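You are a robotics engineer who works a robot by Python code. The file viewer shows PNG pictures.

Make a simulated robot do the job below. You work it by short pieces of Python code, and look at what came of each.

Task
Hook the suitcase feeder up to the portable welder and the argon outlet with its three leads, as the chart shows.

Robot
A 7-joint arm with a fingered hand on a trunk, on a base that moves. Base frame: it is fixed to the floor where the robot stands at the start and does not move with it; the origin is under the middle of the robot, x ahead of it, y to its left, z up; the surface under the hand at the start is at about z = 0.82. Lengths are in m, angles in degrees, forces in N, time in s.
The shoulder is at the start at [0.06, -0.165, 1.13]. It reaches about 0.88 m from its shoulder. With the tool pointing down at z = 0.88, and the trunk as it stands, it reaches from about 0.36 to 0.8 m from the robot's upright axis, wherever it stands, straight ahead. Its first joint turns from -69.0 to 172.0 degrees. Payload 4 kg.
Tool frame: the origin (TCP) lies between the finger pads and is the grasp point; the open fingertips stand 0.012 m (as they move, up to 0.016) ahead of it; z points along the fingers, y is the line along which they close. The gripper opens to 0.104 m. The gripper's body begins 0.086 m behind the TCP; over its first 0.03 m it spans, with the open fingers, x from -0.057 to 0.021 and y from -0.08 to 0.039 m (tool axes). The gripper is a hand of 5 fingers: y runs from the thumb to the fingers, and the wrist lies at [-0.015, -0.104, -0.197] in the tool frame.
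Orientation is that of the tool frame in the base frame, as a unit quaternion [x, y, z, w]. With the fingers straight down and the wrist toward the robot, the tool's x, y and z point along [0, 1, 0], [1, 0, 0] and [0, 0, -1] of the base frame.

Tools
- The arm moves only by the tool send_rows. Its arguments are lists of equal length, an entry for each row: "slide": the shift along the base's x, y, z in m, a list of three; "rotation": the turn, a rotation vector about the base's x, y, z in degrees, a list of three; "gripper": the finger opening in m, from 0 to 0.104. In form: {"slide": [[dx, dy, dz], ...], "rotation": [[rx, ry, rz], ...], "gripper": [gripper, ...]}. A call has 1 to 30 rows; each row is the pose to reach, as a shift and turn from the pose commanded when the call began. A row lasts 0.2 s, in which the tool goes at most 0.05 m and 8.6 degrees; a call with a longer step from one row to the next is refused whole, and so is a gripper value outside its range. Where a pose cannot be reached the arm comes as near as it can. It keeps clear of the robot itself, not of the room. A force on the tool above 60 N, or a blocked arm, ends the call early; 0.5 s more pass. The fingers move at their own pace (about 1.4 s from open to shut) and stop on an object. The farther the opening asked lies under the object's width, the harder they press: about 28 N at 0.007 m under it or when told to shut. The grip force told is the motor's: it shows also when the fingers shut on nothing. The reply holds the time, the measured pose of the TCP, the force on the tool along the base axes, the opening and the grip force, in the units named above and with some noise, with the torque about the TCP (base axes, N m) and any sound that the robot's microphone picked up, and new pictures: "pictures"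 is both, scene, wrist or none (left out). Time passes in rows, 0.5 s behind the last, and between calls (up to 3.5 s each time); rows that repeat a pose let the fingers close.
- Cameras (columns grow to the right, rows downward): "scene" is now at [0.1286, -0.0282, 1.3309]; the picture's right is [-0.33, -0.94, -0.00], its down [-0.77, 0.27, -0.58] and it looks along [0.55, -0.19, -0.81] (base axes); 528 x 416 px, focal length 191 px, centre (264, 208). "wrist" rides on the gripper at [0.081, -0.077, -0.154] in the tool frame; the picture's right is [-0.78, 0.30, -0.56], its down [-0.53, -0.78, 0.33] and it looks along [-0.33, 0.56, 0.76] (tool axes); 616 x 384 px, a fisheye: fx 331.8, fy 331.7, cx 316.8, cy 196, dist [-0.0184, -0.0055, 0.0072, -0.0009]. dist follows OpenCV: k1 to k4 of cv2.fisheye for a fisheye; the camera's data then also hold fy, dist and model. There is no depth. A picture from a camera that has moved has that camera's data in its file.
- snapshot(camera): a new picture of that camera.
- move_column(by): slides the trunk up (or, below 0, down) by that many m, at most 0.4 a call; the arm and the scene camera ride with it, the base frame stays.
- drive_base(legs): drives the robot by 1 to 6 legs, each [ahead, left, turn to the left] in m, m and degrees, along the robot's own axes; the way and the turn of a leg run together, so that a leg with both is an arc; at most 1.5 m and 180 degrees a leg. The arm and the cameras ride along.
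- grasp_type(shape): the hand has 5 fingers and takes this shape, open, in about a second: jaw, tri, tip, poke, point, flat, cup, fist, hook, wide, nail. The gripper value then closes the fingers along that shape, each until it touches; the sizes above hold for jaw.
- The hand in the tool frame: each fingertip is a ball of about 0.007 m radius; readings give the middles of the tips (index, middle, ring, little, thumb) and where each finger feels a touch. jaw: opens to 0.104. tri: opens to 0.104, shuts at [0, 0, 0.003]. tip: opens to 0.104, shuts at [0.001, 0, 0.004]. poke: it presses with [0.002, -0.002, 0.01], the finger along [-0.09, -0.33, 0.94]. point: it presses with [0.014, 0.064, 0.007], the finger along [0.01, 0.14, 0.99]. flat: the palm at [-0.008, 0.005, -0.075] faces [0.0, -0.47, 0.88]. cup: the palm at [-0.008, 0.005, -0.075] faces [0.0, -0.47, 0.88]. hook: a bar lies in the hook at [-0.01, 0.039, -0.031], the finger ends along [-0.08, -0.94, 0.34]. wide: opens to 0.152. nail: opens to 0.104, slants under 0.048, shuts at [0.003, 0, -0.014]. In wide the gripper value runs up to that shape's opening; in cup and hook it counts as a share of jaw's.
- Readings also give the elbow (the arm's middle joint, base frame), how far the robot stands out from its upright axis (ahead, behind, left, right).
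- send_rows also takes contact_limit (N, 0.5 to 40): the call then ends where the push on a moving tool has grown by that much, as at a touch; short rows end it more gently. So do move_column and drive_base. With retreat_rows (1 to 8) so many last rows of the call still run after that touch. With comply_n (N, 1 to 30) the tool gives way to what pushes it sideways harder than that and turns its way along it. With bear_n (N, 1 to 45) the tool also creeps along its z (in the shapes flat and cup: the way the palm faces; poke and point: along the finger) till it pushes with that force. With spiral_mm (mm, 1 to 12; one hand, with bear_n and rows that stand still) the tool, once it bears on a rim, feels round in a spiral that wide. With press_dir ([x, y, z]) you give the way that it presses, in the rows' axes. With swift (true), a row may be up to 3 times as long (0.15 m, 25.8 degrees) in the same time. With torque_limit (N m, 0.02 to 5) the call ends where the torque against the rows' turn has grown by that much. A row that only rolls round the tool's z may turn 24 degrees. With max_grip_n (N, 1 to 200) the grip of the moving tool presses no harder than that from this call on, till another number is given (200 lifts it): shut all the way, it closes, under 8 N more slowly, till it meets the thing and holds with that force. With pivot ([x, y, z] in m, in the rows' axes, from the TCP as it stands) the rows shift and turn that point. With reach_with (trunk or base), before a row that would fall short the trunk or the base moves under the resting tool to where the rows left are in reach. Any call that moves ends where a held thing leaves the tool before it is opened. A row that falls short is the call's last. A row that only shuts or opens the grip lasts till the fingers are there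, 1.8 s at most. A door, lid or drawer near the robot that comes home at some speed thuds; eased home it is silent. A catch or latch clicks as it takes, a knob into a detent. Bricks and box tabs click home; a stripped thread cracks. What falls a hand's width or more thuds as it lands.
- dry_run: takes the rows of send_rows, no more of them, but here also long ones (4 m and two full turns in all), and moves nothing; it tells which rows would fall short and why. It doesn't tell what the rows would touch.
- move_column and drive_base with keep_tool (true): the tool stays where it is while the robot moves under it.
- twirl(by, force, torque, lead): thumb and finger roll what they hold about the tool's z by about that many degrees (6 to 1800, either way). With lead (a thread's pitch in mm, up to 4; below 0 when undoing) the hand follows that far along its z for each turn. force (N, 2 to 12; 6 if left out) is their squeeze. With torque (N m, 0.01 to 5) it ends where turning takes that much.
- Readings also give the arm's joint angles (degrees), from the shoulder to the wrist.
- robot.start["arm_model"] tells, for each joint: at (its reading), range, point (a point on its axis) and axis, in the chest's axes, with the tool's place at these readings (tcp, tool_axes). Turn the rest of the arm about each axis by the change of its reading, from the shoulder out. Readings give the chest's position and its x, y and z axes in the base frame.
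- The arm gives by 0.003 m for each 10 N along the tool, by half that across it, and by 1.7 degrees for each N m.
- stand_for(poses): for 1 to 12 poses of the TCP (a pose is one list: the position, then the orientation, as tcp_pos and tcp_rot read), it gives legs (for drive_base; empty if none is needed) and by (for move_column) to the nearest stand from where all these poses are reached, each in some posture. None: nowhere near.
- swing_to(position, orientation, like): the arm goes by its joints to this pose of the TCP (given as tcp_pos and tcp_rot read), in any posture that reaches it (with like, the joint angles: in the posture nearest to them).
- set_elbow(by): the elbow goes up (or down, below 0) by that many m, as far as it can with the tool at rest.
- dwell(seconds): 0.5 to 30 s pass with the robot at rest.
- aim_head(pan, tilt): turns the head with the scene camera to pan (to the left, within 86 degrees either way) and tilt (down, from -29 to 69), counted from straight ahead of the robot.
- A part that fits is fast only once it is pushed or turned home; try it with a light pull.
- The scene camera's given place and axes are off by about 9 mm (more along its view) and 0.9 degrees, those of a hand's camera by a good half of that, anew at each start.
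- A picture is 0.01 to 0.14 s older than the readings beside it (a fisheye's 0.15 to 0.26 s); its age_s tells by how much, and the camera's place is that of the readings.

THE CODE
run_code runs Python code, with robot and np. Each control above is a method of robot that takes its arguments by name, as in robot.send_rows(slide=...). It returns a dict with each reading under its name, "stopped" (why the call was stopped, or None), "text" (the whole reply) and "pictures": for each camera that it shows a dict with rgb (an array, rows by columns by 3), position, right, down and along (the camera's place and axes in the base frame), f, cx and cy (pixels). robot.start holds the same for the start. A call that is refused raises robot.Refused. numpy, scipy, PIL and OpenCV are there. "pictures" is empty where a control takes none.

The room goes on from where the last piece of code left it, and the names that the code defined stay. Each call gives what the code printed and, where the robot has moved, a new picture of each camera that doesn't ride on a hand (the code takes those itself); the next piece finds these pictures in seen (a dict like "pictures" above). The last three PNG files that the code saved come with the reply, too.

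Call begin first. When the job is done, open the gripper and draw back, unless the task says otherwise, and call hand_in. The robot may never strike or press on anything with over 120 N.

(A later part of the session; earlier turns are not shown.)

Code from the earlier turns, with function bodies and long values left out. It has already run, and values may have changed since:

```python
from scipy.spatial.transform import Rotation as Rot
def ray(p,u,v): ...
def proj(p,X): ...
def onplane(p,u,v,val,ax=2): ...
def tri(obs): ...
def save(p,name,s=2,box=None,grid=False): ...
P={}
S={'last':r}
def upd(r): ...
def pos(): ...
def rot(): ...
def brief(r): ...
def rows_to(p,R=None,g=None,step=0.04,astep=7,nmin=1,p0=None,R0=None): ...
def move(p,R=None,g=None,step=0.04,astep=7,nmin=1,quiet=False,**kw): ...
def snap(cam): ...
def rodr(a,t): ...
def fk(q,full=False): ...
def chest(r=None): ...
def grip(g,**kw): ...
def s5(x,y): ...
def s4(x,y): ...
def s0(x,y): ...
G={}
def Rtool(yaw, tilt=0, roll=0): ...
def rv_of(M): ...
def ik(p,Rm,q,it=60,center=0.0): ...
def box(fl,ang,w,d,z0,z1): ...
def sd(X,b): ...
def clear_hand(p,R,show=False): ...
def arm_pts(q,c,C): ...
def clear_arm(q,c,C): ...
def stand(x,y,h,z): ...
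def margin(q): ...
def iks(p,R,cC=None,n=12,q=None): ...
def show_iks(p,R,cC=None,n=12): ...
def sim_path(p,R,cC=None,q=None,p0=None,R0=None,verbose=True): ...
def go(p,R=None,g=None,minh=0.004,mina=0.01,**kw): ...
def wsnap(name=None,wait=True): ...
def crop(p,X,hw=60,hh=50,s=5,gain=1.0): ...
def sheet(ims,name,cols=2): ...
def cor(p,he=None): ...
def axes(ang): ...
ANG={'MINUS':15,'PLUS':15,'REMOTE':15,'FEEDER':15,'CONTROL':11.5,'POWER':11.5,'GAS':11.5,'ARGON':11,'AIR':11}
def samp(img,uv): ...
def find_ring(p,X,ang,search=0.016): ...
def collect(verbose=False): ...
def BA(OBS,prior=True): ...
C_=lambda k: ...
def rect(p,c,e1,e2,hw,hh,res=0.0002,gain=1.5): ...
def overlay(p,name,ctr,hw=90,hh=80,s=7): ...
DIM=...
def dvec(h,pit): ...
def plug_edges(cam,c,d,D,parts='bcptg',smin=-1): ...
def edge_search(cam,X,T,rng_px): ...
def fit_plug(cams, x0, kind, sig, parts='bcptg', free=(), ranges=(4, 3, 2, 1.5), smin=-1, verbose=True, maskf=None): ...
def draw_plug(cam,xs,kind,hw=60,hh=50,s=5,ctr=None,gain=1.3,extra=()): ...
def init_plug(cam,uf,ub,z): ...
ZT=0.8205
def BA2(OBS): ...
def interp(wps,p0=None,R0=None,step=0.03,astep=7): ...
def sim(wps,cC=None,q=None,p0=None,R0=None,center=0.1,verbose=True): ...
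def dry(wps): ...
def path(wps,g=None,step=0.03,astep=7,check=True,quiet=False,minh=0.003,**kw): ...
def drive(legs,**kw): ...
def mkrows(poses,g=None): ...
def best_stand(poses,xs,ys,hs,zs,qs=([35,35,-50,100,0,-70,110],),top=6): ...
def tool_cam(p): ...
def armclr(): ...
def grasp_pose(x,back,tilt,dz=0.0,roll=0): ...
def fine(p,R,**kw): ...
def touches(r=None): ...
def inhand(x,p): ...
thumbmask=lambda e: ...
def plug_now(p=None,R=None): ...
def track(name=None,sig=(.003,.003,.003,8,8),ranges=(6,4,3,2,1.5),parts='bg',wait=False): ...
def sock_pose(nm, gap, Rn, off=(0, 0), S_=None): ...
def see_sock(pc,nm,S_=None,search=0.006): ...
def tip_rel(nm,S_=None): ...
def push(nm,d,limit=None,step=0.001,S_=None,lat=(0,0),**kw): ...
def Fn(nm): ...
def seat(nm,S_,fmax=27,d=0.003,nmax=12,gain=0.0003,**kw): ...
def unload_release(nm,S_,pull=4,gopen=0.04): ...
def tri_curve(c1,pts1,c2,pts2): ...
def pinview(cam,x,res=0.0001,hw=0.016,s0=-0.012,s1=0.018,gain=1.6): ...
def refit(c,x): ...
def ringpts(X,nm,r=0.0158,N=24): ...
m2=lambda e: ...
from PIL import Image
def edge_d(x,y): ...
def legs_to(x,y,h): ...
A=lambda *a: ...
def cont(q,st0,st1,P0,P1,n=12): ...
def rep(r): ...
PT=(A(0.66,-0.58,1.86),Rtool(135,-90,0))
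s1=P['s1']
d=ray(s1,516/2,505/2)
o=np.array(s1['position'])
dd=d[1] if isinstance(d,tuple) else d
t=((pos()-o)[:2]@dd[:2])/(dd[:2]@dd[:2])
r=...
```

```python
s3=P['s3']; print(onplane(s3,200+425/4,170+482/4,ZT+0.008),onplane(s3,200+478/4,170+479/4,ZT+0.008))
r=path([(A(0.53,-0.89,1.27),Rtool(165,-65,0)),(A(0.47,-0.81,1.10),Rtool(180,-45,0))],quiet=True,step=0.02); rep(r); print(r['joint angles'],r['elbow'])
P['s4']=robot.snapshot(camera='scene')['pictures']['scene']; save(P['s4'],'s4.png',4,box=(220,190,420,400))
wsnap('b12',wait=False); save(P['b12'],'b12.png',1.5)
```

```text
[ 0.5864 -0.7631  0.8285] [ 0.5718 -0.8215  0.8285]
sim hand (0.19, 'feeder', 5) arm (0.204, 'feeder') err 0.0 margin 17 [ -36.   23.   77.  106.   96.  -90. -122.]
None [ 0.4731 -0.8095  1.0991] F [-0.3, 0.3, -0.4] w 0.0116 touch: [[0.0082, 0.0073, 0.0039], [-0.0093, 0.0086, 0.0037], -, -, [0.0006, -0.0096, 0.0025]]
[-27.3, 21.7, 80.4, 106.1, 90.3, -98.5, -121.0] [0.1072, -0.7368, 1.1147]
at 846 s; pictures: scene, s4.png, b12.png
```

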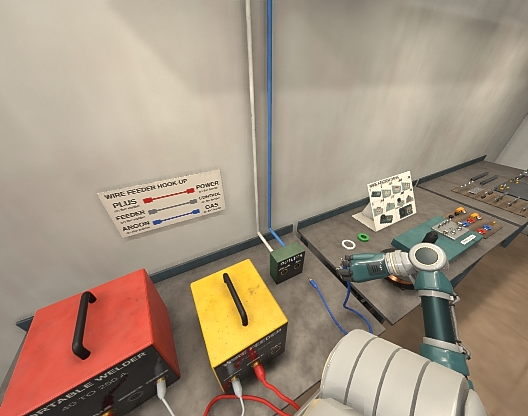

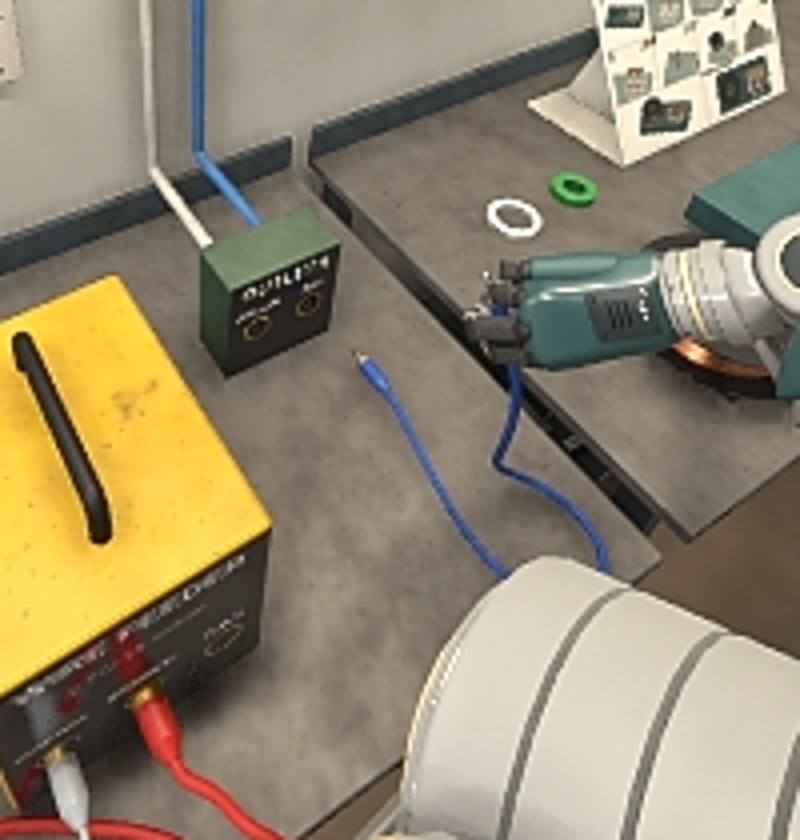

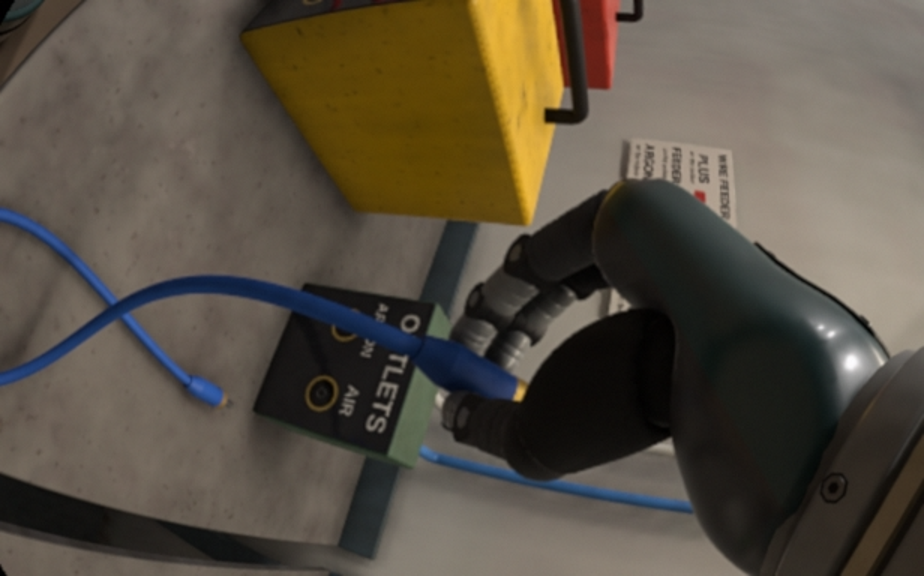

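```python
s4=P['s4']; c12=C_('b12')
f4=lambda u,v,z=ZT+0.004: onplane(s4,220+u/4,190+v/4,z).round(3)
for nm,uv in dict(tip=(355,352),rear=(388,390),c1=(430,480),c2=(470,540),c3=(505,575),c4=(606,565),c5=(590,525)).items(): print(nm,f4(*uv))
for nm,uv in dict(e_back=(330,215),e_mid=(500,390),e_front=(661,556),n_front=(692,538),fe=(310,830)).items(): print(nm,f4(*uv,ZT))
print(onplane(c12,232/1.5,405/1.5,ZT+0.008),onplane(c12,188/1.5,381/1.5,ZT+0.008),onplane(c12,5/1.5,215/1.5,ZT+0.004),onplane(c12,5/1.5,475/1.5,ZT),onplane(c12,200/1.5,538/1.5,ZT))
```

```text
tip [ 0.642 -0.807  0.824]
rear [ 0.587 -0.819  0.824]
c1 [ 0.484 -0.808  0.824]
c2 [ 0.422 -0.813  0.824]
c3 [ 0.386 -0.826  0.824]
c4 [ 0.364 -0.922  0.824]
c5 [ 0.398 -0.934  0.824]
e_back [ 0.858 -0.883  0.82 ]
e_mid [ 0.55  -0.943  0.82 ]
e_front [ 0.356 -0.981  0.82 ]
n_front [ 0.359 -1.022  0.82 ]
fe [ 0.284 -0.577  0.82 ]
[ 0.6571 -0.8061  0.8285] [ 0.5946 -0.8161  0.8285] [ 0.3872 -0.8267  0.8245] [ 0.4863 -0.9606  0.8205] [ 0.7047 -0.9369  0.8205]
at 846 s; pictures: none, as the robot has not moved
```

```python
r=path([(A(0.55,-0.87,0.99),Rtool(188,-28,0)),(A(0.615,-0.878,0.875),Rtool(195,-5,0))],quiet=True,step=0.02); rep(r); print(r['joint angles'],r['elbow'])
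P['s5']=robot.snapshot(camera='scene')['pictures']['scene']; save(P['s5'],'s5.png',4,box=(220,190,420,400))
wsnap('b13',wait=False); save(P['b13'],'b13.png',1.5)
```

```text
sim hand (0.057, 'outlet', 11) arm (0.127, 'spool') err 0.0679 margin 2 [  15.   59.   -1.   24.   92.  -95. -142.]
Traceback (most recent call last):
  File "code152", line 1, in <module>
    r=path([(A(0.55,-0.87,0.99),Rtool(188,-28,0)),(A(0.615,-0.878,0.875),Rtool(195,-5,0))],quiet=True,step=0.02); rep(r); print(r['joint angles'],r['elbow'])
  File "code32", line 28, in path
    if h<minh or a<0.005 or not t.startswith('every'): raise Exception(t)
                                                       ^^^^^^^^^^^^^^^^^^
Exception: would fall short: row 4 (row 4: the arm is stretched; short by 0.053 m and 10.0 degrees; the last pose is in reach with the trunk moved by -0.2 m; with reach_with the robot looks for a place from which the rows are in reach)
at 846 s; pictures: scene
```

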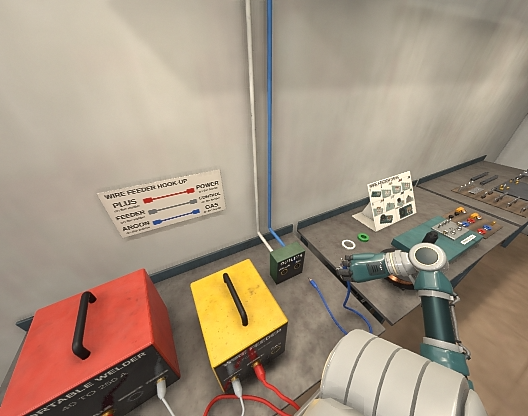

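```python
W=[(A(0.55,-0.87,0.99),Rtool(188,-28,0)),(A(0.615,-0.878,0.875),Rtool(195,-5,0)),(A(0.615,-0.878,0.836),Rtool(195,0,0))]
q0_=A(*S['last']['joint angles']); PN=(pos(),rot()); s0_=(0.0316,-0.4292,27.6,1.393)
for s1_ in [(0.0316,-0.4292,27.6,1.2),(0.06,-0.55,27.6,1.3),(0.07,-0.58,27.6,1.393),(0.06,-0.55,27.6,1.25)]:
    print(s1_)
    q=cont(q0_,s0_,s1_,PN,PN)
    sim(W,cC=stand(*s1_),q=q,p0=PN[0],R0=PN[1])
```

```text
(0.0316, -0.4292, 27.6, 1.2)
[ -40.   42.   96.  109.  108. -100.  -96.] margin 15 err 0.0
sim hand (0.052, 'outlet', 9) arm (0.072, 'spool') err 0.0187 margin 2 [  43.   67.  -16.   13.   82. -107. -139.]
(0.06, -0.55, 27.6, 1.3)
[-37.  22.  79. 134.  97. -88. -95.] margin 10 err 0.0
sim hand (0.052, 'outlet', 9) arm (0.052, 'spool') err 0.0 margin 16 [   7.   60.   -3.   47.   97.  -91. -119.]
(0.07, -0.58, 27.6, 1.393)
[ -37.    9.   65.  133.   86.  -81. -109.] margin 11 err 0.0
sim hand (0.052, 'outlet', 9) arm (0.052, 'spool') err 0.0 margin 17 [  16.   48.   -3.   31.   85.  -86. -129.]
(0.06, -0.55, 27.6, 1.25)
[-37.  29.  85. 135. 102. -91. -87.] margin 9 err 0.0
sim hand (0.052, 'outlet', 9) arm (0.052, 'spool') err 0.0 margin 15 [  -0.   66.    0.   56.  104.  -91. -113.]
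at 846 s; pictures: none, as the robot has not moved
```

```python
r=path([(A(0.50,-0.84,1.06),Rtool(183,-38,0))],quiet=True,step=0.02); rep(r)
r=drive(legs_to(0.065,-0.56,27.6),keep_tool=True); rep(S['last'])
r=robot.move_column(by=-0.06,keep_tool=True); upd(r); rep(r)
r=path(W[:2],quiet=True,step=0.02); rep(r); print(r['joint angles'],r['elbow'])
r=robot.aim_head(pan=-55,tilt=50); upd(r)
P['s5']=r['pictures']['scene']; save(P['s5'],'s5.png',4,box=(160,90,400,320))
wsnap('b13',wait=False); save(P['b13'],'b13.png',1.5)
```

```text
sim hand (0.192, 'outlet', 1) arm (0.254, 'spool') err 0.0 margin 21 [ -33.   32.   72.   91.   93.  -93. -125.]
None [ 0.4982 -0.8381  1.0627] F [-0.2, -0.4, -0.7] w 0.0116 touch: [[0.0087, 0.0074, 0.0043], [-0.0089, 0.0086, 0.0034], -, -, [-0.0004, -0.0084, 0.0031]]
None [0.0638, -0.5569, 27.1] [0.4942, -0.8352, 1.0627] [0.0682, -0.5583, 1.3926]
None [ 0.4942 -0.8352  1.0627] F [-0.9, 0.7, -0.1] w 0.0117 touch: [[0.0083, 0.0075, 0.004], [-0.0101, 0.0077, 0.0042], -, -, [-0.0008, -0.009, 0.0035]]
None [ 0.4942 -0.8356  1.0628] F [0.5, -0.3, -0.5] w 0.0117 touch: [[0.0081, 0.008, 0.004], [-0.0097, 0.0076, 0.0045], -, -, [-0.001, -0.0091, 0.0026]]
sim hand (0.057, 'outlet', 11) arm (0.084, 'spool') err 0.0 margin 22 [  -4.   58.   10.   57.   96.  -88. -117.]
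None [ 0.6168 -0.8779  0.8742] F [0.2, -0.4, -0.1] w 0.0116 touch: [[0.0096, 0.0077, 0.0026], [-0.0095, 0.0091, 0.0038], -, -, [0.0001, -0.009, 0.0024]]
[-0.6, 49.3, 24.0, 58.3, 79.2, -97.6, -117.5] [0.3286, -0.8982, 1.1182]
at 857 s; pictures: scene, s5.png, b13.png
```

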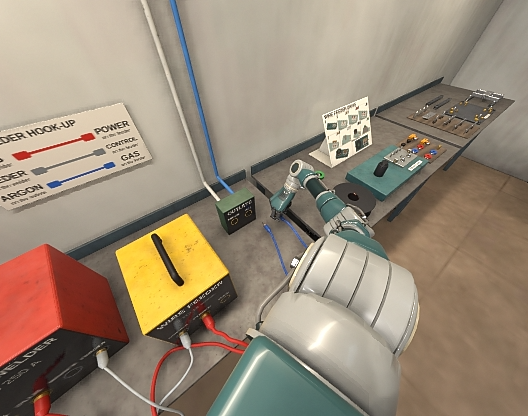

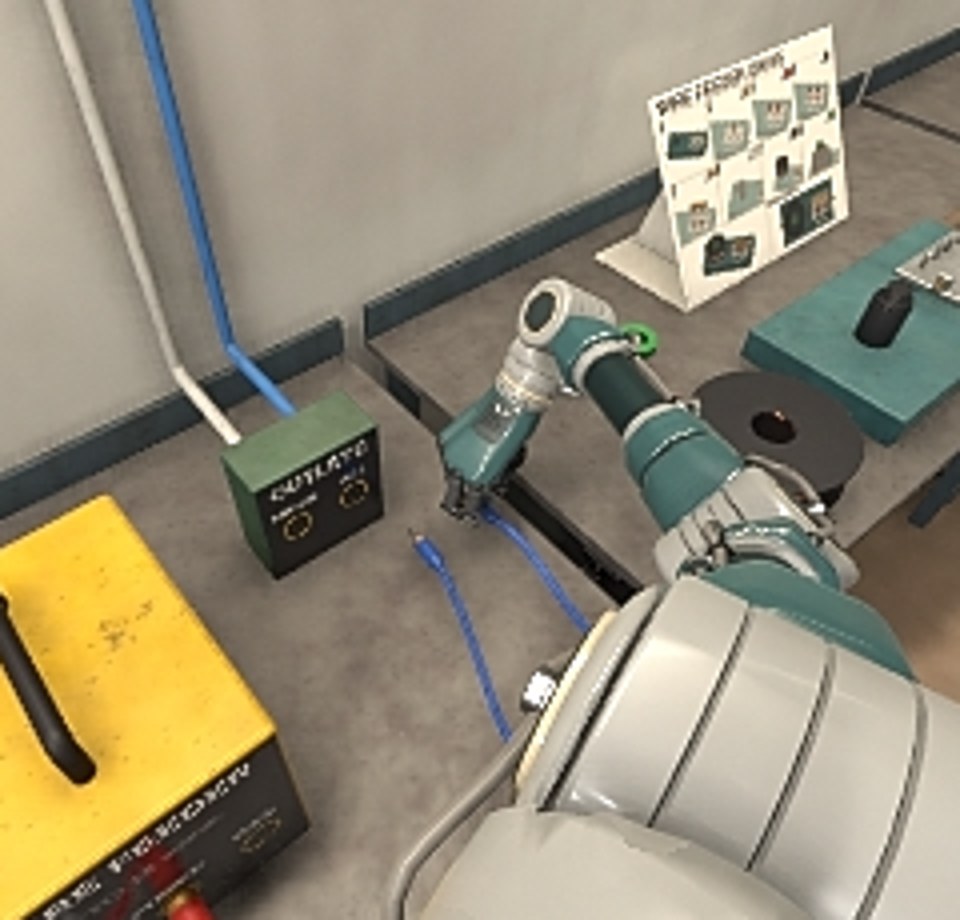

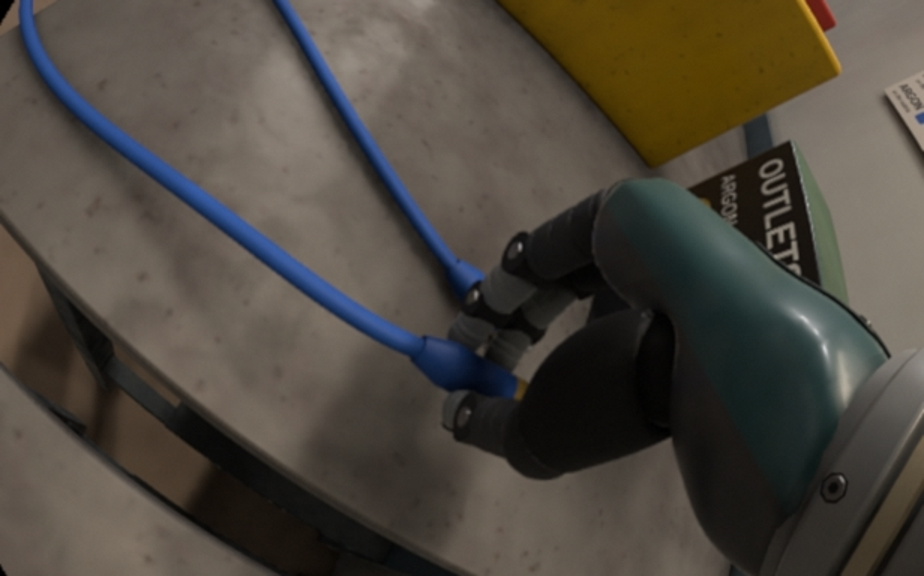

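```python
Rp=Rtool(195,0,0)
r=move(A(0.617,-0.876,0.842),Rp,step=0.01,quiet=True,contact_limit=3); rep(r)
r=move(A(0.617,-0.876,0.831),Rp,step=0.001,quiet=True,contact_limit=2); rep(r)
grip(0.022); r=robot.dwell(seconds=0.5); upd(r); rep(r)
grip(0.032)
wsnap('b14',wait=False)
r=move(pos()+A(0,0,0.06),Rp,step=0.012,quiet=True); rep(r)
r=path([(A(0.55,-0.86,1.0),Rtool(180,0,0))],quiet=True); rep(r)
wsnap('b15',wait=True); save(P['b14'],'b14.png',1.5); save(P['b15'],'b15.png',1.5)
```

```text
None [ 0.6159 -0.8754  0.8433] F [0.5, -0.2, -0.1] w 0.0116 touch: [[0.0091, 0.0084, 0.0041], [-0.0093, 0.0096, 0.0042], -, -, [0.0001, -0.0091, 0.0025]]
stopped in row 13: the force on the tool changed by as much as was asked; the commanded pose now lies on the row's line, as far along as the tool got [ 0.6168 -0.8743  0.8323] F [0.5, -0.2, 1.0] w 0.0115 touch: [[0.0095, 0.0092, 0.004], [-0.0087, 0.0086, 0.0039], -, -, [0.0004, -0.009, 0.0033]]
None [ 0.6155 -0.8754  0.833 ] F [0.0, -0.1, 0.3] w 0.0206 touch: [-, -, -, -, [0.0033, -0.0234, 0.0131]]
None [ 0.6154 -0.8741  0.8933] F [0.3, 0.5, 0.0] w 0.0316 None
sim hand (0.057, 'outlet', 11) arm (0.124, 'spool') err 0.0 margin 17 [-35.  55.  46.  92.  99. -92. -83.]
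None [ 0.5483 -0.8618  0.9997] F [-0.5, 0.3, 0.7] w 0.0316 None
at 870 s; pictures: scene, b14.png, b15.png
```

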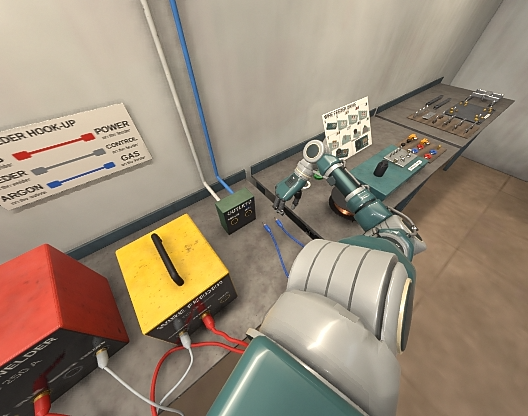

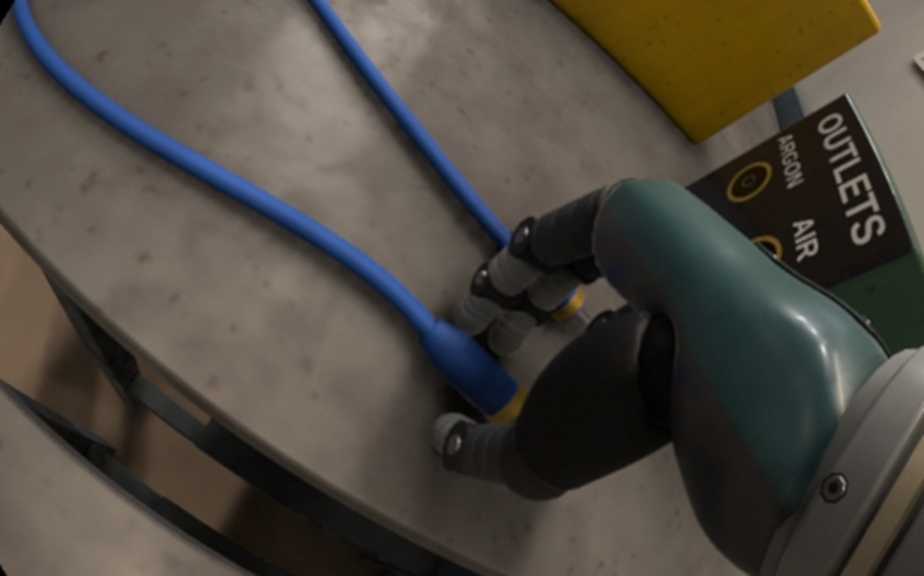

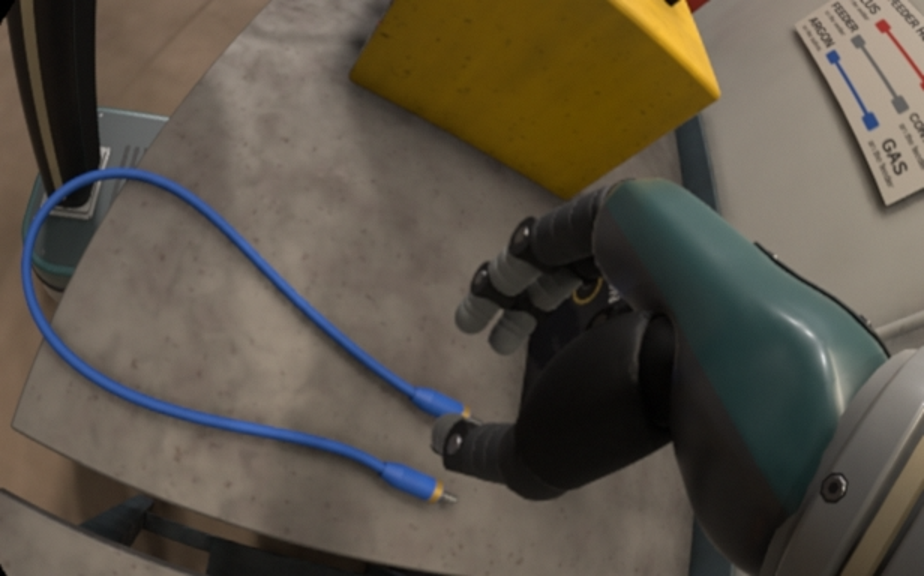

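```python
c15=C_('b15')
x1=init_plug(c15,(442/1.5,493/1.5),(383/1.5,471/1.5),ZT+0.0086); x1=fit_plug([c15],x1,'blue',(0.003,0.003,0.0003,5,0.5))[0]
x2=init_plug(c15,(469/1.5,416/1.5),(415/1.5,393/1.5),ZT+0.0086); print(x2)
pG,RG=grasp_pose(x2,0.023,10)
print(pG,clear_hand(pG,RG))
H=dict(kind='blue',c=A(0.023*np.cos(np.radians(10))-0.0007,0,0.023*np.sin(np.radians(10))+0.004),d=A(np.cos(np.radians(10)),0,np.sin(np.radians(10))))
for roll in (0,10,15,20):
    pI,RI=sock_pose('GAS',-0.017,Rtool(11,10,roll)); print(roll,pI,clear_hand(pI,RI))
pI,RI=sock_pose('GAS',-0.017,Rtool(11,10,15))
pPre,_=sock_pose('GAS',0.04,RI)
res=best_stand([(pG,RG),(A(0.45,-0.72,1.0),RG),(pPre,RI),(pI,RI)],[-0.2,-0.15,-0.1,-0.05],[-0.6,-0.5,-0.4],[-20,-10,0],[1.25,1.33],top=8)
```

```text
blue [ 0.6359 -0.8745  0.8291  2.6658 -0.1043] sd [0.0002 0.0001 0.0003 0.338  0.4844] {} rms 0.5
[ 0.642  -0.8101  0.8291  5.6066  0.    ]
[ 0.6184 -0.8124  0.8327] {'table': (-0.001, 1), 'outlet': (0.009, 21), 'pipes': (0.075, 21)}
0 [ 0.3784 -0.547   0.8993] {'hF': (-0.006, 21), 'feeder': (0.005, 0), 'table': (0.065, 1)}
10 [ 0.3785 -0.5477  0.8992] {'hF': (-0.002, 21), 'feeder': (0.005, 0), 'table': (0.062, 1)}
15 [ 0.3786 -0.5481  0.8991] {'feeder': (0.005, 0), 'hF': (0.012, 21), 'table': (0.06, 1)}
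20 [ 0.3786 -0.5484  0.899 ] {'feeder': (0.005, 0), 'hF': (0.028, 21), 'table': (0.059, 1)}
(4, 0.046, (-0.05, -0.5, -20, 1.25)) [ 61.  -6. -54.  25.   5. -73. 103.] [  83.   22.  -92.  101.   53. -111.  142.] [  66.   14.  -95.  117.   50. -110.  165.] [  68.    9.  -93.  106.   50. -106.  158.]
(3, 0.046, (-0.1, -0.5, 0, 1.25)) [ 59.  16. -47.  33.   8. -76. 104.] [  80.   44.  -88.  104.   52. -112.  142.] [  64.   34.  -88.  120.   51. -108.  167.] [  66.   30.  -87.  108.   51. -105.  160.]
(3, 0.046, (-0.05, -0.5, -10, 1.25)) [ 55.  11. -50.  45.   6. -83. 105.] [  85.   35.  -94.  108.   56. -111.  147.] [  64.   24.  -92.  122.   50. -112.  169.] [  66.   20.  -90.  112.   50. -108.  162.]
(3, 0.046, (-0.05, -0.5, -10, 1.33)) [ 57.   2. -51.  18.   3. -64. 108.] [  67.   34.  -85.  104.   40. -111.  143.] [  47.   24.  -88.  114.   31. -109.  159.] [  48.   19.  -83.  104.   32. -107.  152.]
(3, 0.046, (-0.05, -0.5, 0, 1.33)) [ 47.  19. -46.  41.   5. -74. 110.] [  64.   47.  -82.  110.   41. -112.  147.] [  44.   33.  -84.  119.   32. -109.  164.] [  45.   29.  -79.  110.   32. -107.  156.]
(3, 0.046, (-0.05, -0.4, -10, 1.25)) [ 58.  17. -49.  36.  11. -72.  98.] [  69.   47.  -73.  108.   41. -112.  127.] [  52.   42.  -79.  129.   41. -110.  152.] [  57.   36.  -79.  118.   43. -108.  147.]
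(3, 0.046, (-0.05, -0.4, 0, 1.25)) [ 50.  32. -44.  50.  13. -78. 101.] [  62.   61.  -66.  114.   43. -112.  129.] [  46.   53.  -72.  134.   41. -110.  156.] [  50.   48.  -72.  124.   43. -108.  151.]
(3, 0.046, (-0.05, -0.4, 0, 1.33)) [ 51.  24. -45.  29.  10. -63. 103.] [  31.   49.  -38.  110.   20. -112.  117.] [  12.   40.  -45.  125.   14. -109.  133.] [  19.   35.  -45.  116.   15. -108.  129.]
at 870 s; pictures: none, as the robot has not moved
```

```python
r=path([(A(0.58,-0.84,1.05),Rtool(140,0,0)),(A(0.60,-0.82,1.05),Rtool(90,5,0))],quiet=True); rep(r); print(r['joint angles'],r['elbow'])
q0_=A(*S['last']['joint angles']); PN=(pos(),rot()); s0_=tuple(S['last']['robot x, y, heading'])+(S['last']['chest position'][2],)
W=[(A(0.60,-0.82,1.0),Rtool(45,10,0)),(pG+A(0,0,0.08),RG),(pG,RG)]
for s1_ in [(-0.03,-0.55,0,1.30),(-0.05,-0.6,0,1.27),(0.0,-0.55,5,1.33),(-0.02,-0.62,-5,1.30)]:
    print(s1_)
    q=cont(q0_,s0_,s1_,PN,PN)
    sim(W,cC=stand(*s1_),q=q,p0=PN[0],R0=PN[1])
```

```text
sim hand (0.088, 'outlet', 0) arm (0.207, 'spool') err 0.0 margin 21 [-26.  41.  47. 121.  47. -82.  19.]
None [ 0.6029 -0.8172  1.0485] F [0.6, 0.5, 0.2] w 0.0316 None
[-22.3, 38.4, 47.4, 121.4, 45.9, -84.2, 16.6] [0.223, -0.9121, 1.0911]
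(-0.03, -0.55, 0, 1.3)
[ 48.  49. -37.  90.  52. -71.  27.] margin 26 err 0.0
sim hand (0.009, 'outlet', 21) arm (0.069, 'outlet') err 0.0 margin 17 [ 45.  22. -50.  57.   8. -87. 115.]
(-0.05, -0.6, 0, 1.27)
[ 58.  45. -46.  89.  51. -74.  33.] margin 26 err 0.0
sim hand (0.009, 'outlet', 21) arm (0.069, 'outlet') err 0.0 margin 15 [ 55.  19. -64.  54.  19. -90. 121.]
(0.0, -0.55, 5, 1.33)
[ 31.  57. -26.  99.  51. -68.  30.] margin 25 err 0.0
sim hand (0.009, 'outlet', 21) arm (0.069, 'outlet') err 0.0 margin 16 [ 32.  25. -35.  66.  -1. -88. 113.]
(-0.02, -0.62, -5, 1.3)
[ 55.  40. -49.  93.  47. -74.  37.] margin 25 err 0.0
sim hand (0.009, 'outlet', 21) arm (0.069, 'outlet') err 0.0 margin 14 [ 50.  11. -61.  53.  11. -90. 122.]
at 873 s; pictures: scene
```

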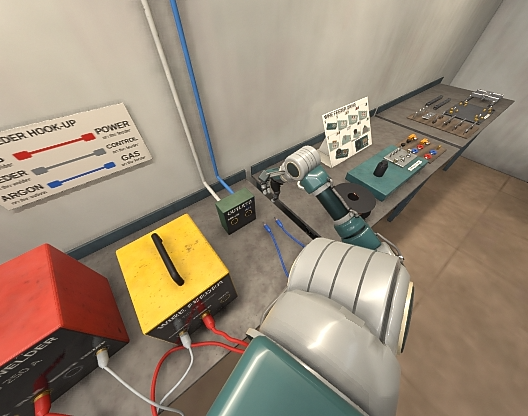

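```python
r=drive(legs_to(-0.04,-0.54,2),keep_tool=True); rep(S['last'])
r=robot.move_column(by=-0.025,keep_tool=True); upd(r)
r=path([(A(0.60,-0.82,1.0),Rtool(45,10,0)),(pG+A(-0.005,0,0.07),RG)],quiet=True); rep(r); print(r['joint angles'],r['elbow'])
r=robot.aim_head(pan=-20,tilt=52); upd(r)
wsnap('b16',wait=True); c16=C_('b16'); save(P['b16'],'b16.png',2)
x2f=fit_plug([c16],x2,'blue',(0.004,0.004,0.0003,6,0.5),ranges=(6,4,3,2,1.5))[0]
Image.fromarray(draw_plug(c16,[x2f],'blue',hw=60,hh=45,s=5)).save('ov.png')
```

```text
None [-0.0357, -0.5318, 2.0] [0.6017, -0.8223, 1.0492] [-0.0321, -0.5394, 1.3335]
None [ 0.6017 -0.8223  1.0492] F [-0.2, -0.1, -0.2] w 0.0316 None
sim hand (0.065, 'outlet', 14) arm (0.11, 'outlet') err 0.0 margin 20 [ 37.  18. -23.  69. -11. -95.  98.]
None [ 0.612  -0.8124  0.902 ] F [0.4, 0.4, -0.3] w 0.0316 None
[35.2, 13.0, -14.5, 69.9, -18.6, -94.7, 92.8] [0.2353, -0.7653, 1.0484]
blue [ 0.6412 -0.8097  0.8292  4.709  -0.1518] sd [0.0001 0.0002 0.0003 0.377  0.4863] {} rms 0.58
at 886 s; pictures: scene, b16.png, ov.png
```

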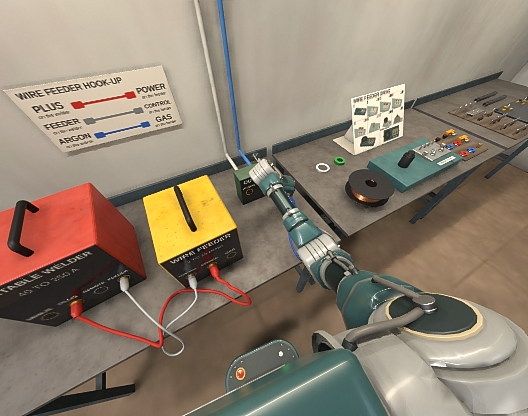

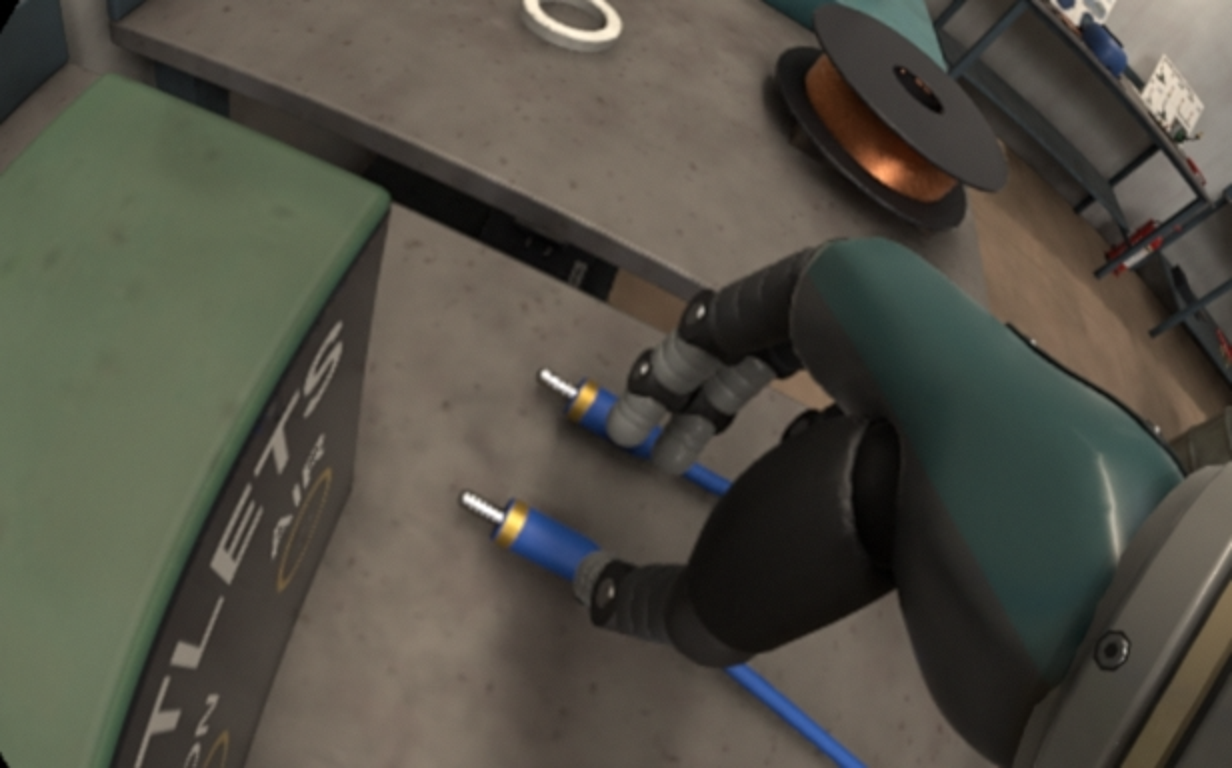

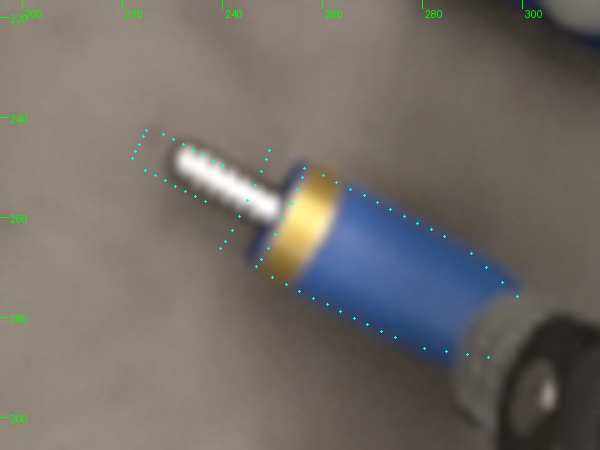

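```python
x0=x2f.copy(); x0[:3]-=0.0052*dvec(x2f[3],0)
DIM['blue'].update(c0=0.001,c1=0.0066)
x2f,D_=fit_plug([c16],x0,'blue',(0.002,0.002,0.0003,4,0.5),ranges=(2.5,2,1.5),free=('c1','Lp','rp','R'),maskf=thumbmask) if False else fit_plug([c16],x0,'blue',(0.002,0.002,0.0003,4,0.5),parts='bptg',ranges=(2.5,2,1.5),free=('c1','Lp','rp'))
print(D_)
Image.fromarray(draw_plug(c16,[x2f],'blue',hw=50,hh=35,s=8)).save('ov.png')
```

```text
blue [ 0.6358 -0.8108  0.8293  2.6705 -0.2075] sd [0.0002 0.0001 0.0003 0.314  0.4915] {'c1': np.float64(0.0069), 'Lp': np.float64(0.0163), 'rp': np.float64(0.0018)} rms 0.55
{'R': 0.008585902524288154, 'Lb': 0.03308777247160718, 'Lc': 0.012443818375663138, 'rc': 0.0048, 'rp': np.float64(0.0017977838758977262), 'Lp': np.float64(0.016345994334343885), 'c0': 0.001, 'c1': np.float64(0.0069021985701361345)}
at 886 s; pictures: ov.png
```

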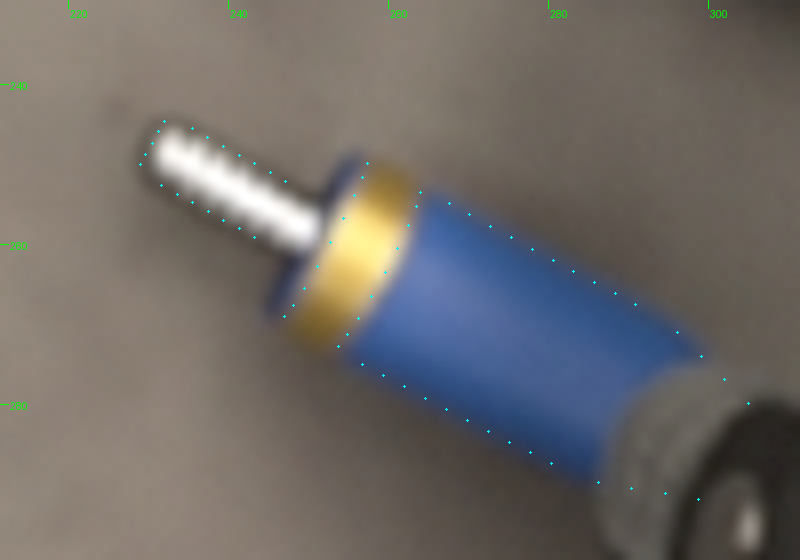

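```python
DIM['blue'].update(c1=0.0069,Lp=0.0175)
pG,RG=grasp_pose(x2f,0.0225,10)
print(pG,clear_hand(pG,RG)); sim([(pG,RG)])
r=move(pG+A(0,0,0.011),RG,step=0.012,quiet=True,contact_limit=3); rep(r)
wsnap('b17',wait=True); c17=C_('b17')
x2g=fit_plug([c17],x2f,'blue',(0.0015,0.0015,0.0003,3,0.5),parts='bg',ranges=(2.5,2,1.5),maskf=thumbmask)[0]
Image.fromarray(draw_plug(c17,[x2g],'blue',hw=60,hh=50,s=6)).save('ov.png')
```

```text
[ 0.6127 -0.8119  0.833 ] {'table': (-0.001, 1), 'outlet': (0.01, 21), 'pipes': (0.075, 21)}
sim hand (0.01, 'outlet', 21) arm (0.068, 'outlet') err 0.0 margin 24 [ 35.   9. -12.  57. -23. -85.  99.]
None [ 0.6117 -0.8127  0.8459] F [0.3, -0.8, 0.1] w 0.0316 None
blue [ 0.6364 -0.8106  0.8294  3.5967 -0.2834] sd [0.0001 0.0002 0.0003 0.5461 0.4853] {} rms 0.7
at 890 s; pictures: scene, ov.png
```

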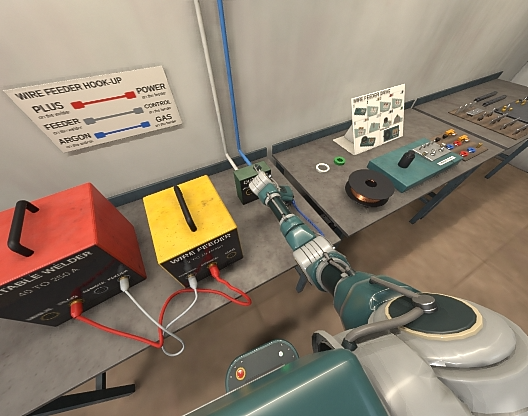

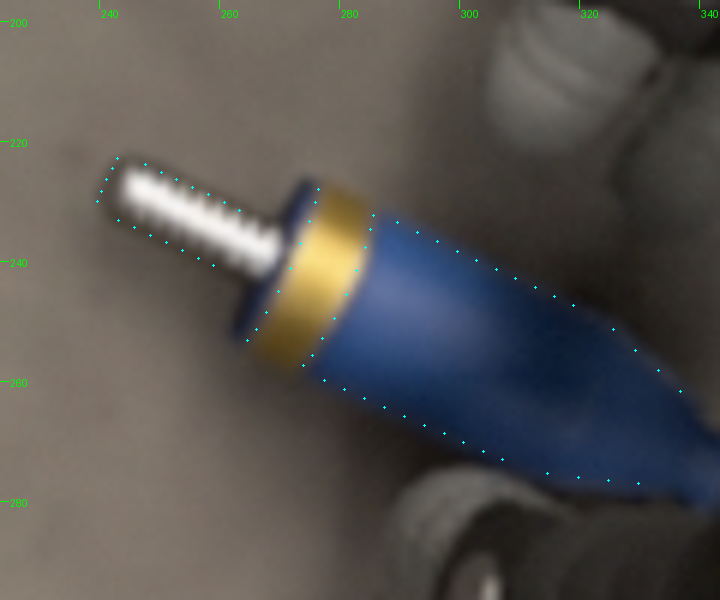

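```python
pG,RG=grasp_pose(x2g,0.0222,10)
r=move(pG+A(0,0,0.005),RG,step=0.004,quiet=True,contact_limit=3)
r=move(pG+A(0,0,-0.002),RG,step=0.001,quiet=True,contact_limit=2); rep(r)
grip(0.003,max_grip_n=16); rep(S['last']); print(S['last']['fingertips'])
wsnap('b18',wait=True); c18=C_('b18')
x2h=fit_plug([c18],x2g,'blue',(0.002,0.002,0.0004,4,2),parts='bg',ranges=(3,2.5,2,1.5),maskf=thumbmask)[0]
o=inhand(x2h,c18); print(o)
Image.fromarray(draw_plug(c18,[x2h],'blue',hw=60,hh=50,s=6)).save('ov.png')
```

```text
stopped in row 8: the force on the tool changed by as much as was asked; the commanded pose now lies on the row's line, as far along as the tool got [ 0.6134 -0.8131  0.8339] F [0.0, -0.5, -0.3] w 0.0317 touch: [-, [-0.0132, 0.0207, 0.0122], -, -, -]
None [ 0.6135 -0.8131  0.8339] F [-0.2, 1.0, -0.1] w 0.0139 touch: [[0.0081, 0.0077, 0.004], [-0.0101, 0.0081, 0.0031], -, -, [0.0003, -0.0087, 0.0029]]
[[0.0083, 0.0143, 0.0042], [-0.0094, 0.013, 0.0038], [-0.0251, -0.007, -0.0627], [-0.0359, -0.0076, -0.0677], [0.0006, -0.0143, 0.003]]
blue [ 0.6358 -0.8108  0.8295  1.829  -0.5326] sd [0.0002 0.0003 0.0004 0.8171 1.407 ] {} rms 0.56
(array([ 0.0213, -0.0008,  0.0082]), array([0.9831, 0.0307, 0.1805]))
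at 895 s; pictures: scene, ov.png
```

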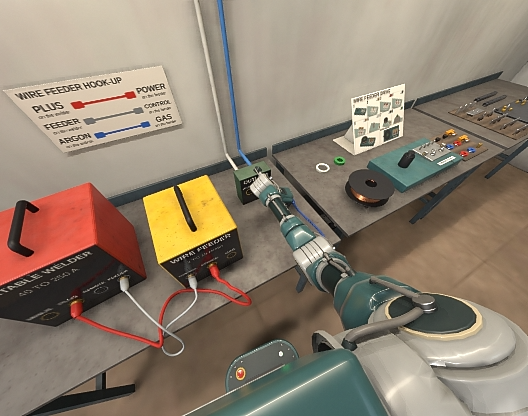

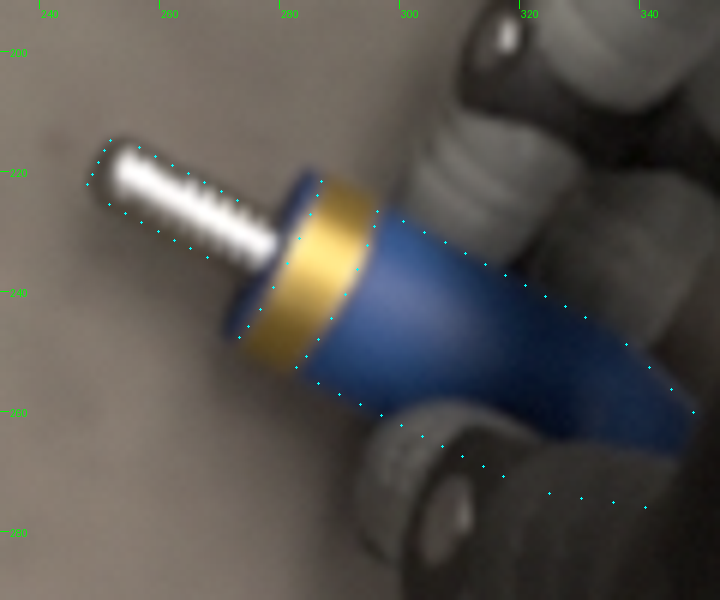

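```python
H=dict(kind='blue',c=o[0].copy(),d=o[1].copy()); H0=dict(H)
r=path([(A(0.605,-0.81,0.92),RG),(A(0.53,-0.765,1.03),Rtool(12,10,0)),(A(0.47,-0.71,1.05),Rtool(18,10,0))],quiet=True,step=0.02); rep(r); print(r['joint angles'],r['elbow'])
r=drive(legs_to(-0.21,-0.42,2),keep_tool=True); rep(S['last']); print(S['last']['joint angles'])
wsnap('b19',wait=False); save(P['b19'],'b19.png',1.5)
```

```text
sim hand (0.039, 'outlet', 21) arm (0.085, 'outlet') err 0.0 margin 5 [  22.  -15.   -2.  118.  -52. -110.   50.]
None [ 0.4697 -0.7101  1.0501] F [-0.4, 0.6, -0.9] w 0.0138 touch: [[0.0079, 0.008, 0.0041], [-0.0089, 0.0081, 0.0026], -, -, [0.0004, -0.008, 0.0033]]
[22.1, -9.1, -5.9, 118.4, -47.5, -115.2, 53.7] [0.1714, -0.638, 1.0108]
None [-0.2116, -0.4269, 1.9] [0.4681, -0.7127, 1.0499] [-0.2091, -0.4311, 1.307]
None [ 0.4681 -0.7127  1.0499] F [0.1, 0.0, -0.5] w 0.0117 touch: [[0.009, 0.0067, 0.0049], [-0.0092, 0.0075, 0.0035], -, -, [-0.0002, -0.0101, 0.0033]]
[45.5, 0.4, 8.7, 78.3, -36.2, -95.7, 56.4]
at 904 s; pictures: scene, b19.png
```

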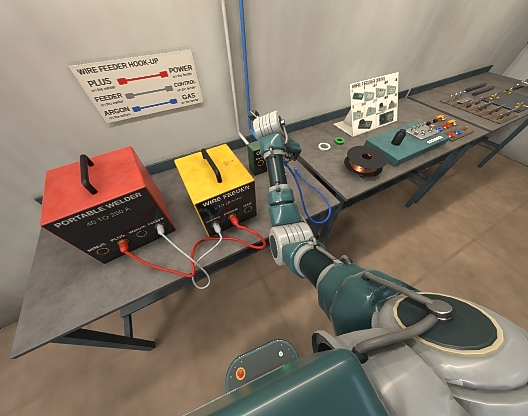

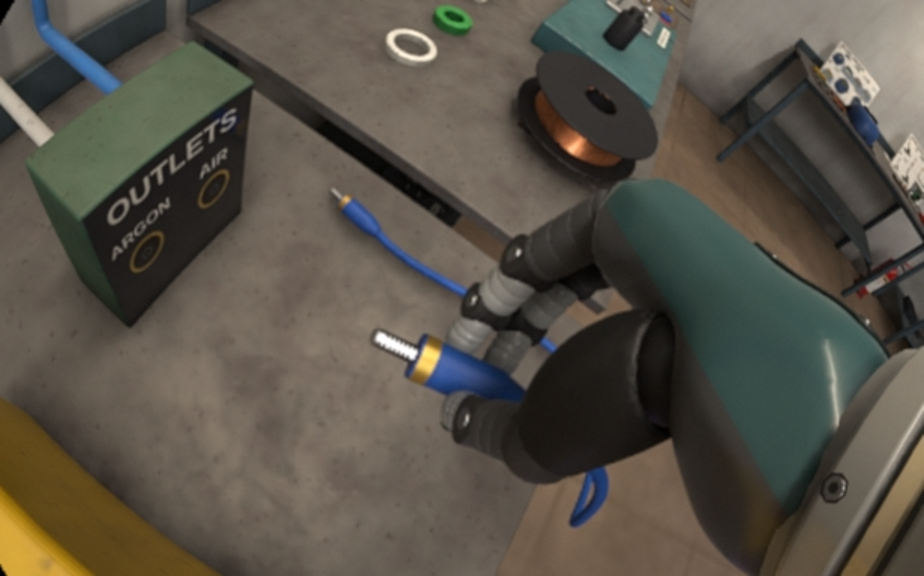

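```python
def Ralign(nm,roll):
    # tool orientation that puts the held plug along the panel normal, rolled about it
    a=np.radians(ANG[nm] if nm in ANG else 0); n=A(np.cos(a),np.sin(a),0)
    d=H['d']; t=np.degrees(np.arctan2(d[2],d[0]))
    R0=Rtool(np.degrees(a),t,0)
    v=R0.apply(d); ax=np.cross(v,n); s_=np.linalg.norm(ax)
    R1=Rot.from_rotvec(ax/s_*np.arcsin(s_))*R0 if s_>1e-9 else R0
    return Rot.from_rotvec(n*np.radians(roll))*R1
print(ANG)
RI=Ralign('GAS',18)
pPre,_=sock_pose('GAS',0.03,RI); pI,_=sock_pose('GAS',-0.0175,RI)
print(pPre,plug_now(pPre,RI),RI.apply([-0.015,-0.104,-0.197]),clear_hand(pI,RI))
r=robot.set_elbow(by=0.12); upd(r); print(r['joint angles'],r['elbow'],pos(),touches())
W=[(A(0.37,-0.64,1.03),Rtool(14,10,8)),(A(0.325,-0.575,0.96),RI),(pPre,RI)]
sim(W+[(pI,RI)]); print(dry(W+[(pI,RI)]))
```

```text
{'MINUS': 14.0, 'PLUS': 14.0, 'REMOTE': 14.0, 'FEEDER': 14.0, 'CONTROL': 11.0, 'POWER': 11.0, 'GAS': 11.0, 'ARGON': 8.9, 'AIR': 8.9}
[ 0.3328 -0.5587  0.8988] [ 0.3543 -0.5517  0.8952 11.     -0.    ] [-0.0598  0.0274  0.2133] {'feeder': (0.004, 0), 'hF': (0.023, 21), 'table': (0.059, 1)}
[65.3, 39.8, -60.3, 78.4, 29.6, -98.7, 102.9] [0.1134, -0.7856, 1.2042] [ 0.468  -0.7126  1.0499] touch: [[0.0088, 0.0075, 0.0036], [-0.0093, 0.0078, 0.0027], -, -, [0.0016, -0.0104, 0.0023]]
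sim hand (0.004, 'feeder', 0) arm (0.049, 'feeder') err 0.0 margin 10 [ 57.  34. -74.  86.  42. -90. 135.]
every row is in reach
at 906 s; pictures: scene
```

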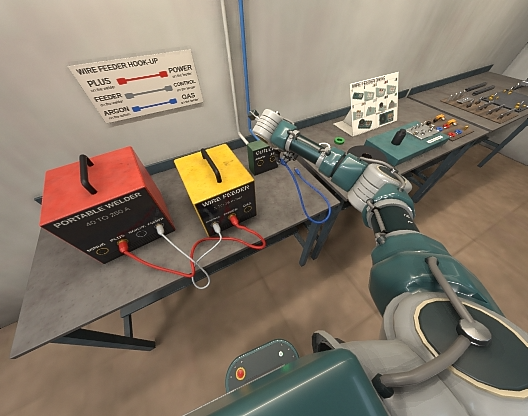

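```python
r=path(W,quiet=True,step=0.02); rep(r); print(r['joint angles'])
x=track('g1',sig=(.0015,.0015,.001,3,2),wait=True,ranges=(4,3,2,1.5))
cam,xx=x
sg=see_sock(cam,'GAS')
print(sg,G['GAS'])
im=draw_plug(cam,[xx],'blue',hw=75,hh=55,s=6,extra=list(ringpts(sg,'GAS')),ctr=xx[:3]+0.015*dvec(xx[3],xx[4]))
Image.fromarray(im).save('ov.png'); save(P['g1'],'g1.png',2)
```

```text
sim hand (0.034, 'feeder', 21) arm (0.088, 'feeder') err 0.0 margin 10 [ 55.  40. -77.  98.  43. -91. 141.]
None [ 0.3295 -0.5575  0.8996] F [-0.1, 0.3, -0.6] w 0.013 touch: [[0.0093, 0.0081, 0.0045], [-0.0092, 0.008, 0.0033], -, -, [0.0003, -0.0089, 0.003]]
[42.6, 36.2, -58.8, 98.2, 32.8, -98.8, 132.2]
in hand c [ 0.0229 -0.0007  0.0083] tilt 11.1 yaw 0.6 at x=0 [ 0.     -0.001   0.0038] | world [ 0.3528 -0.5502  0.8967 12.3212 -0.4456]
ring [0.0155 0.35   0.169 ] shift n,v mm 0.1 -0.2
[ 0.4011 -0.5428  0.8955] [ 0.401  -0.5426  0.8952]
at 911 s; pictures: scene, ov.png, g1.png
```

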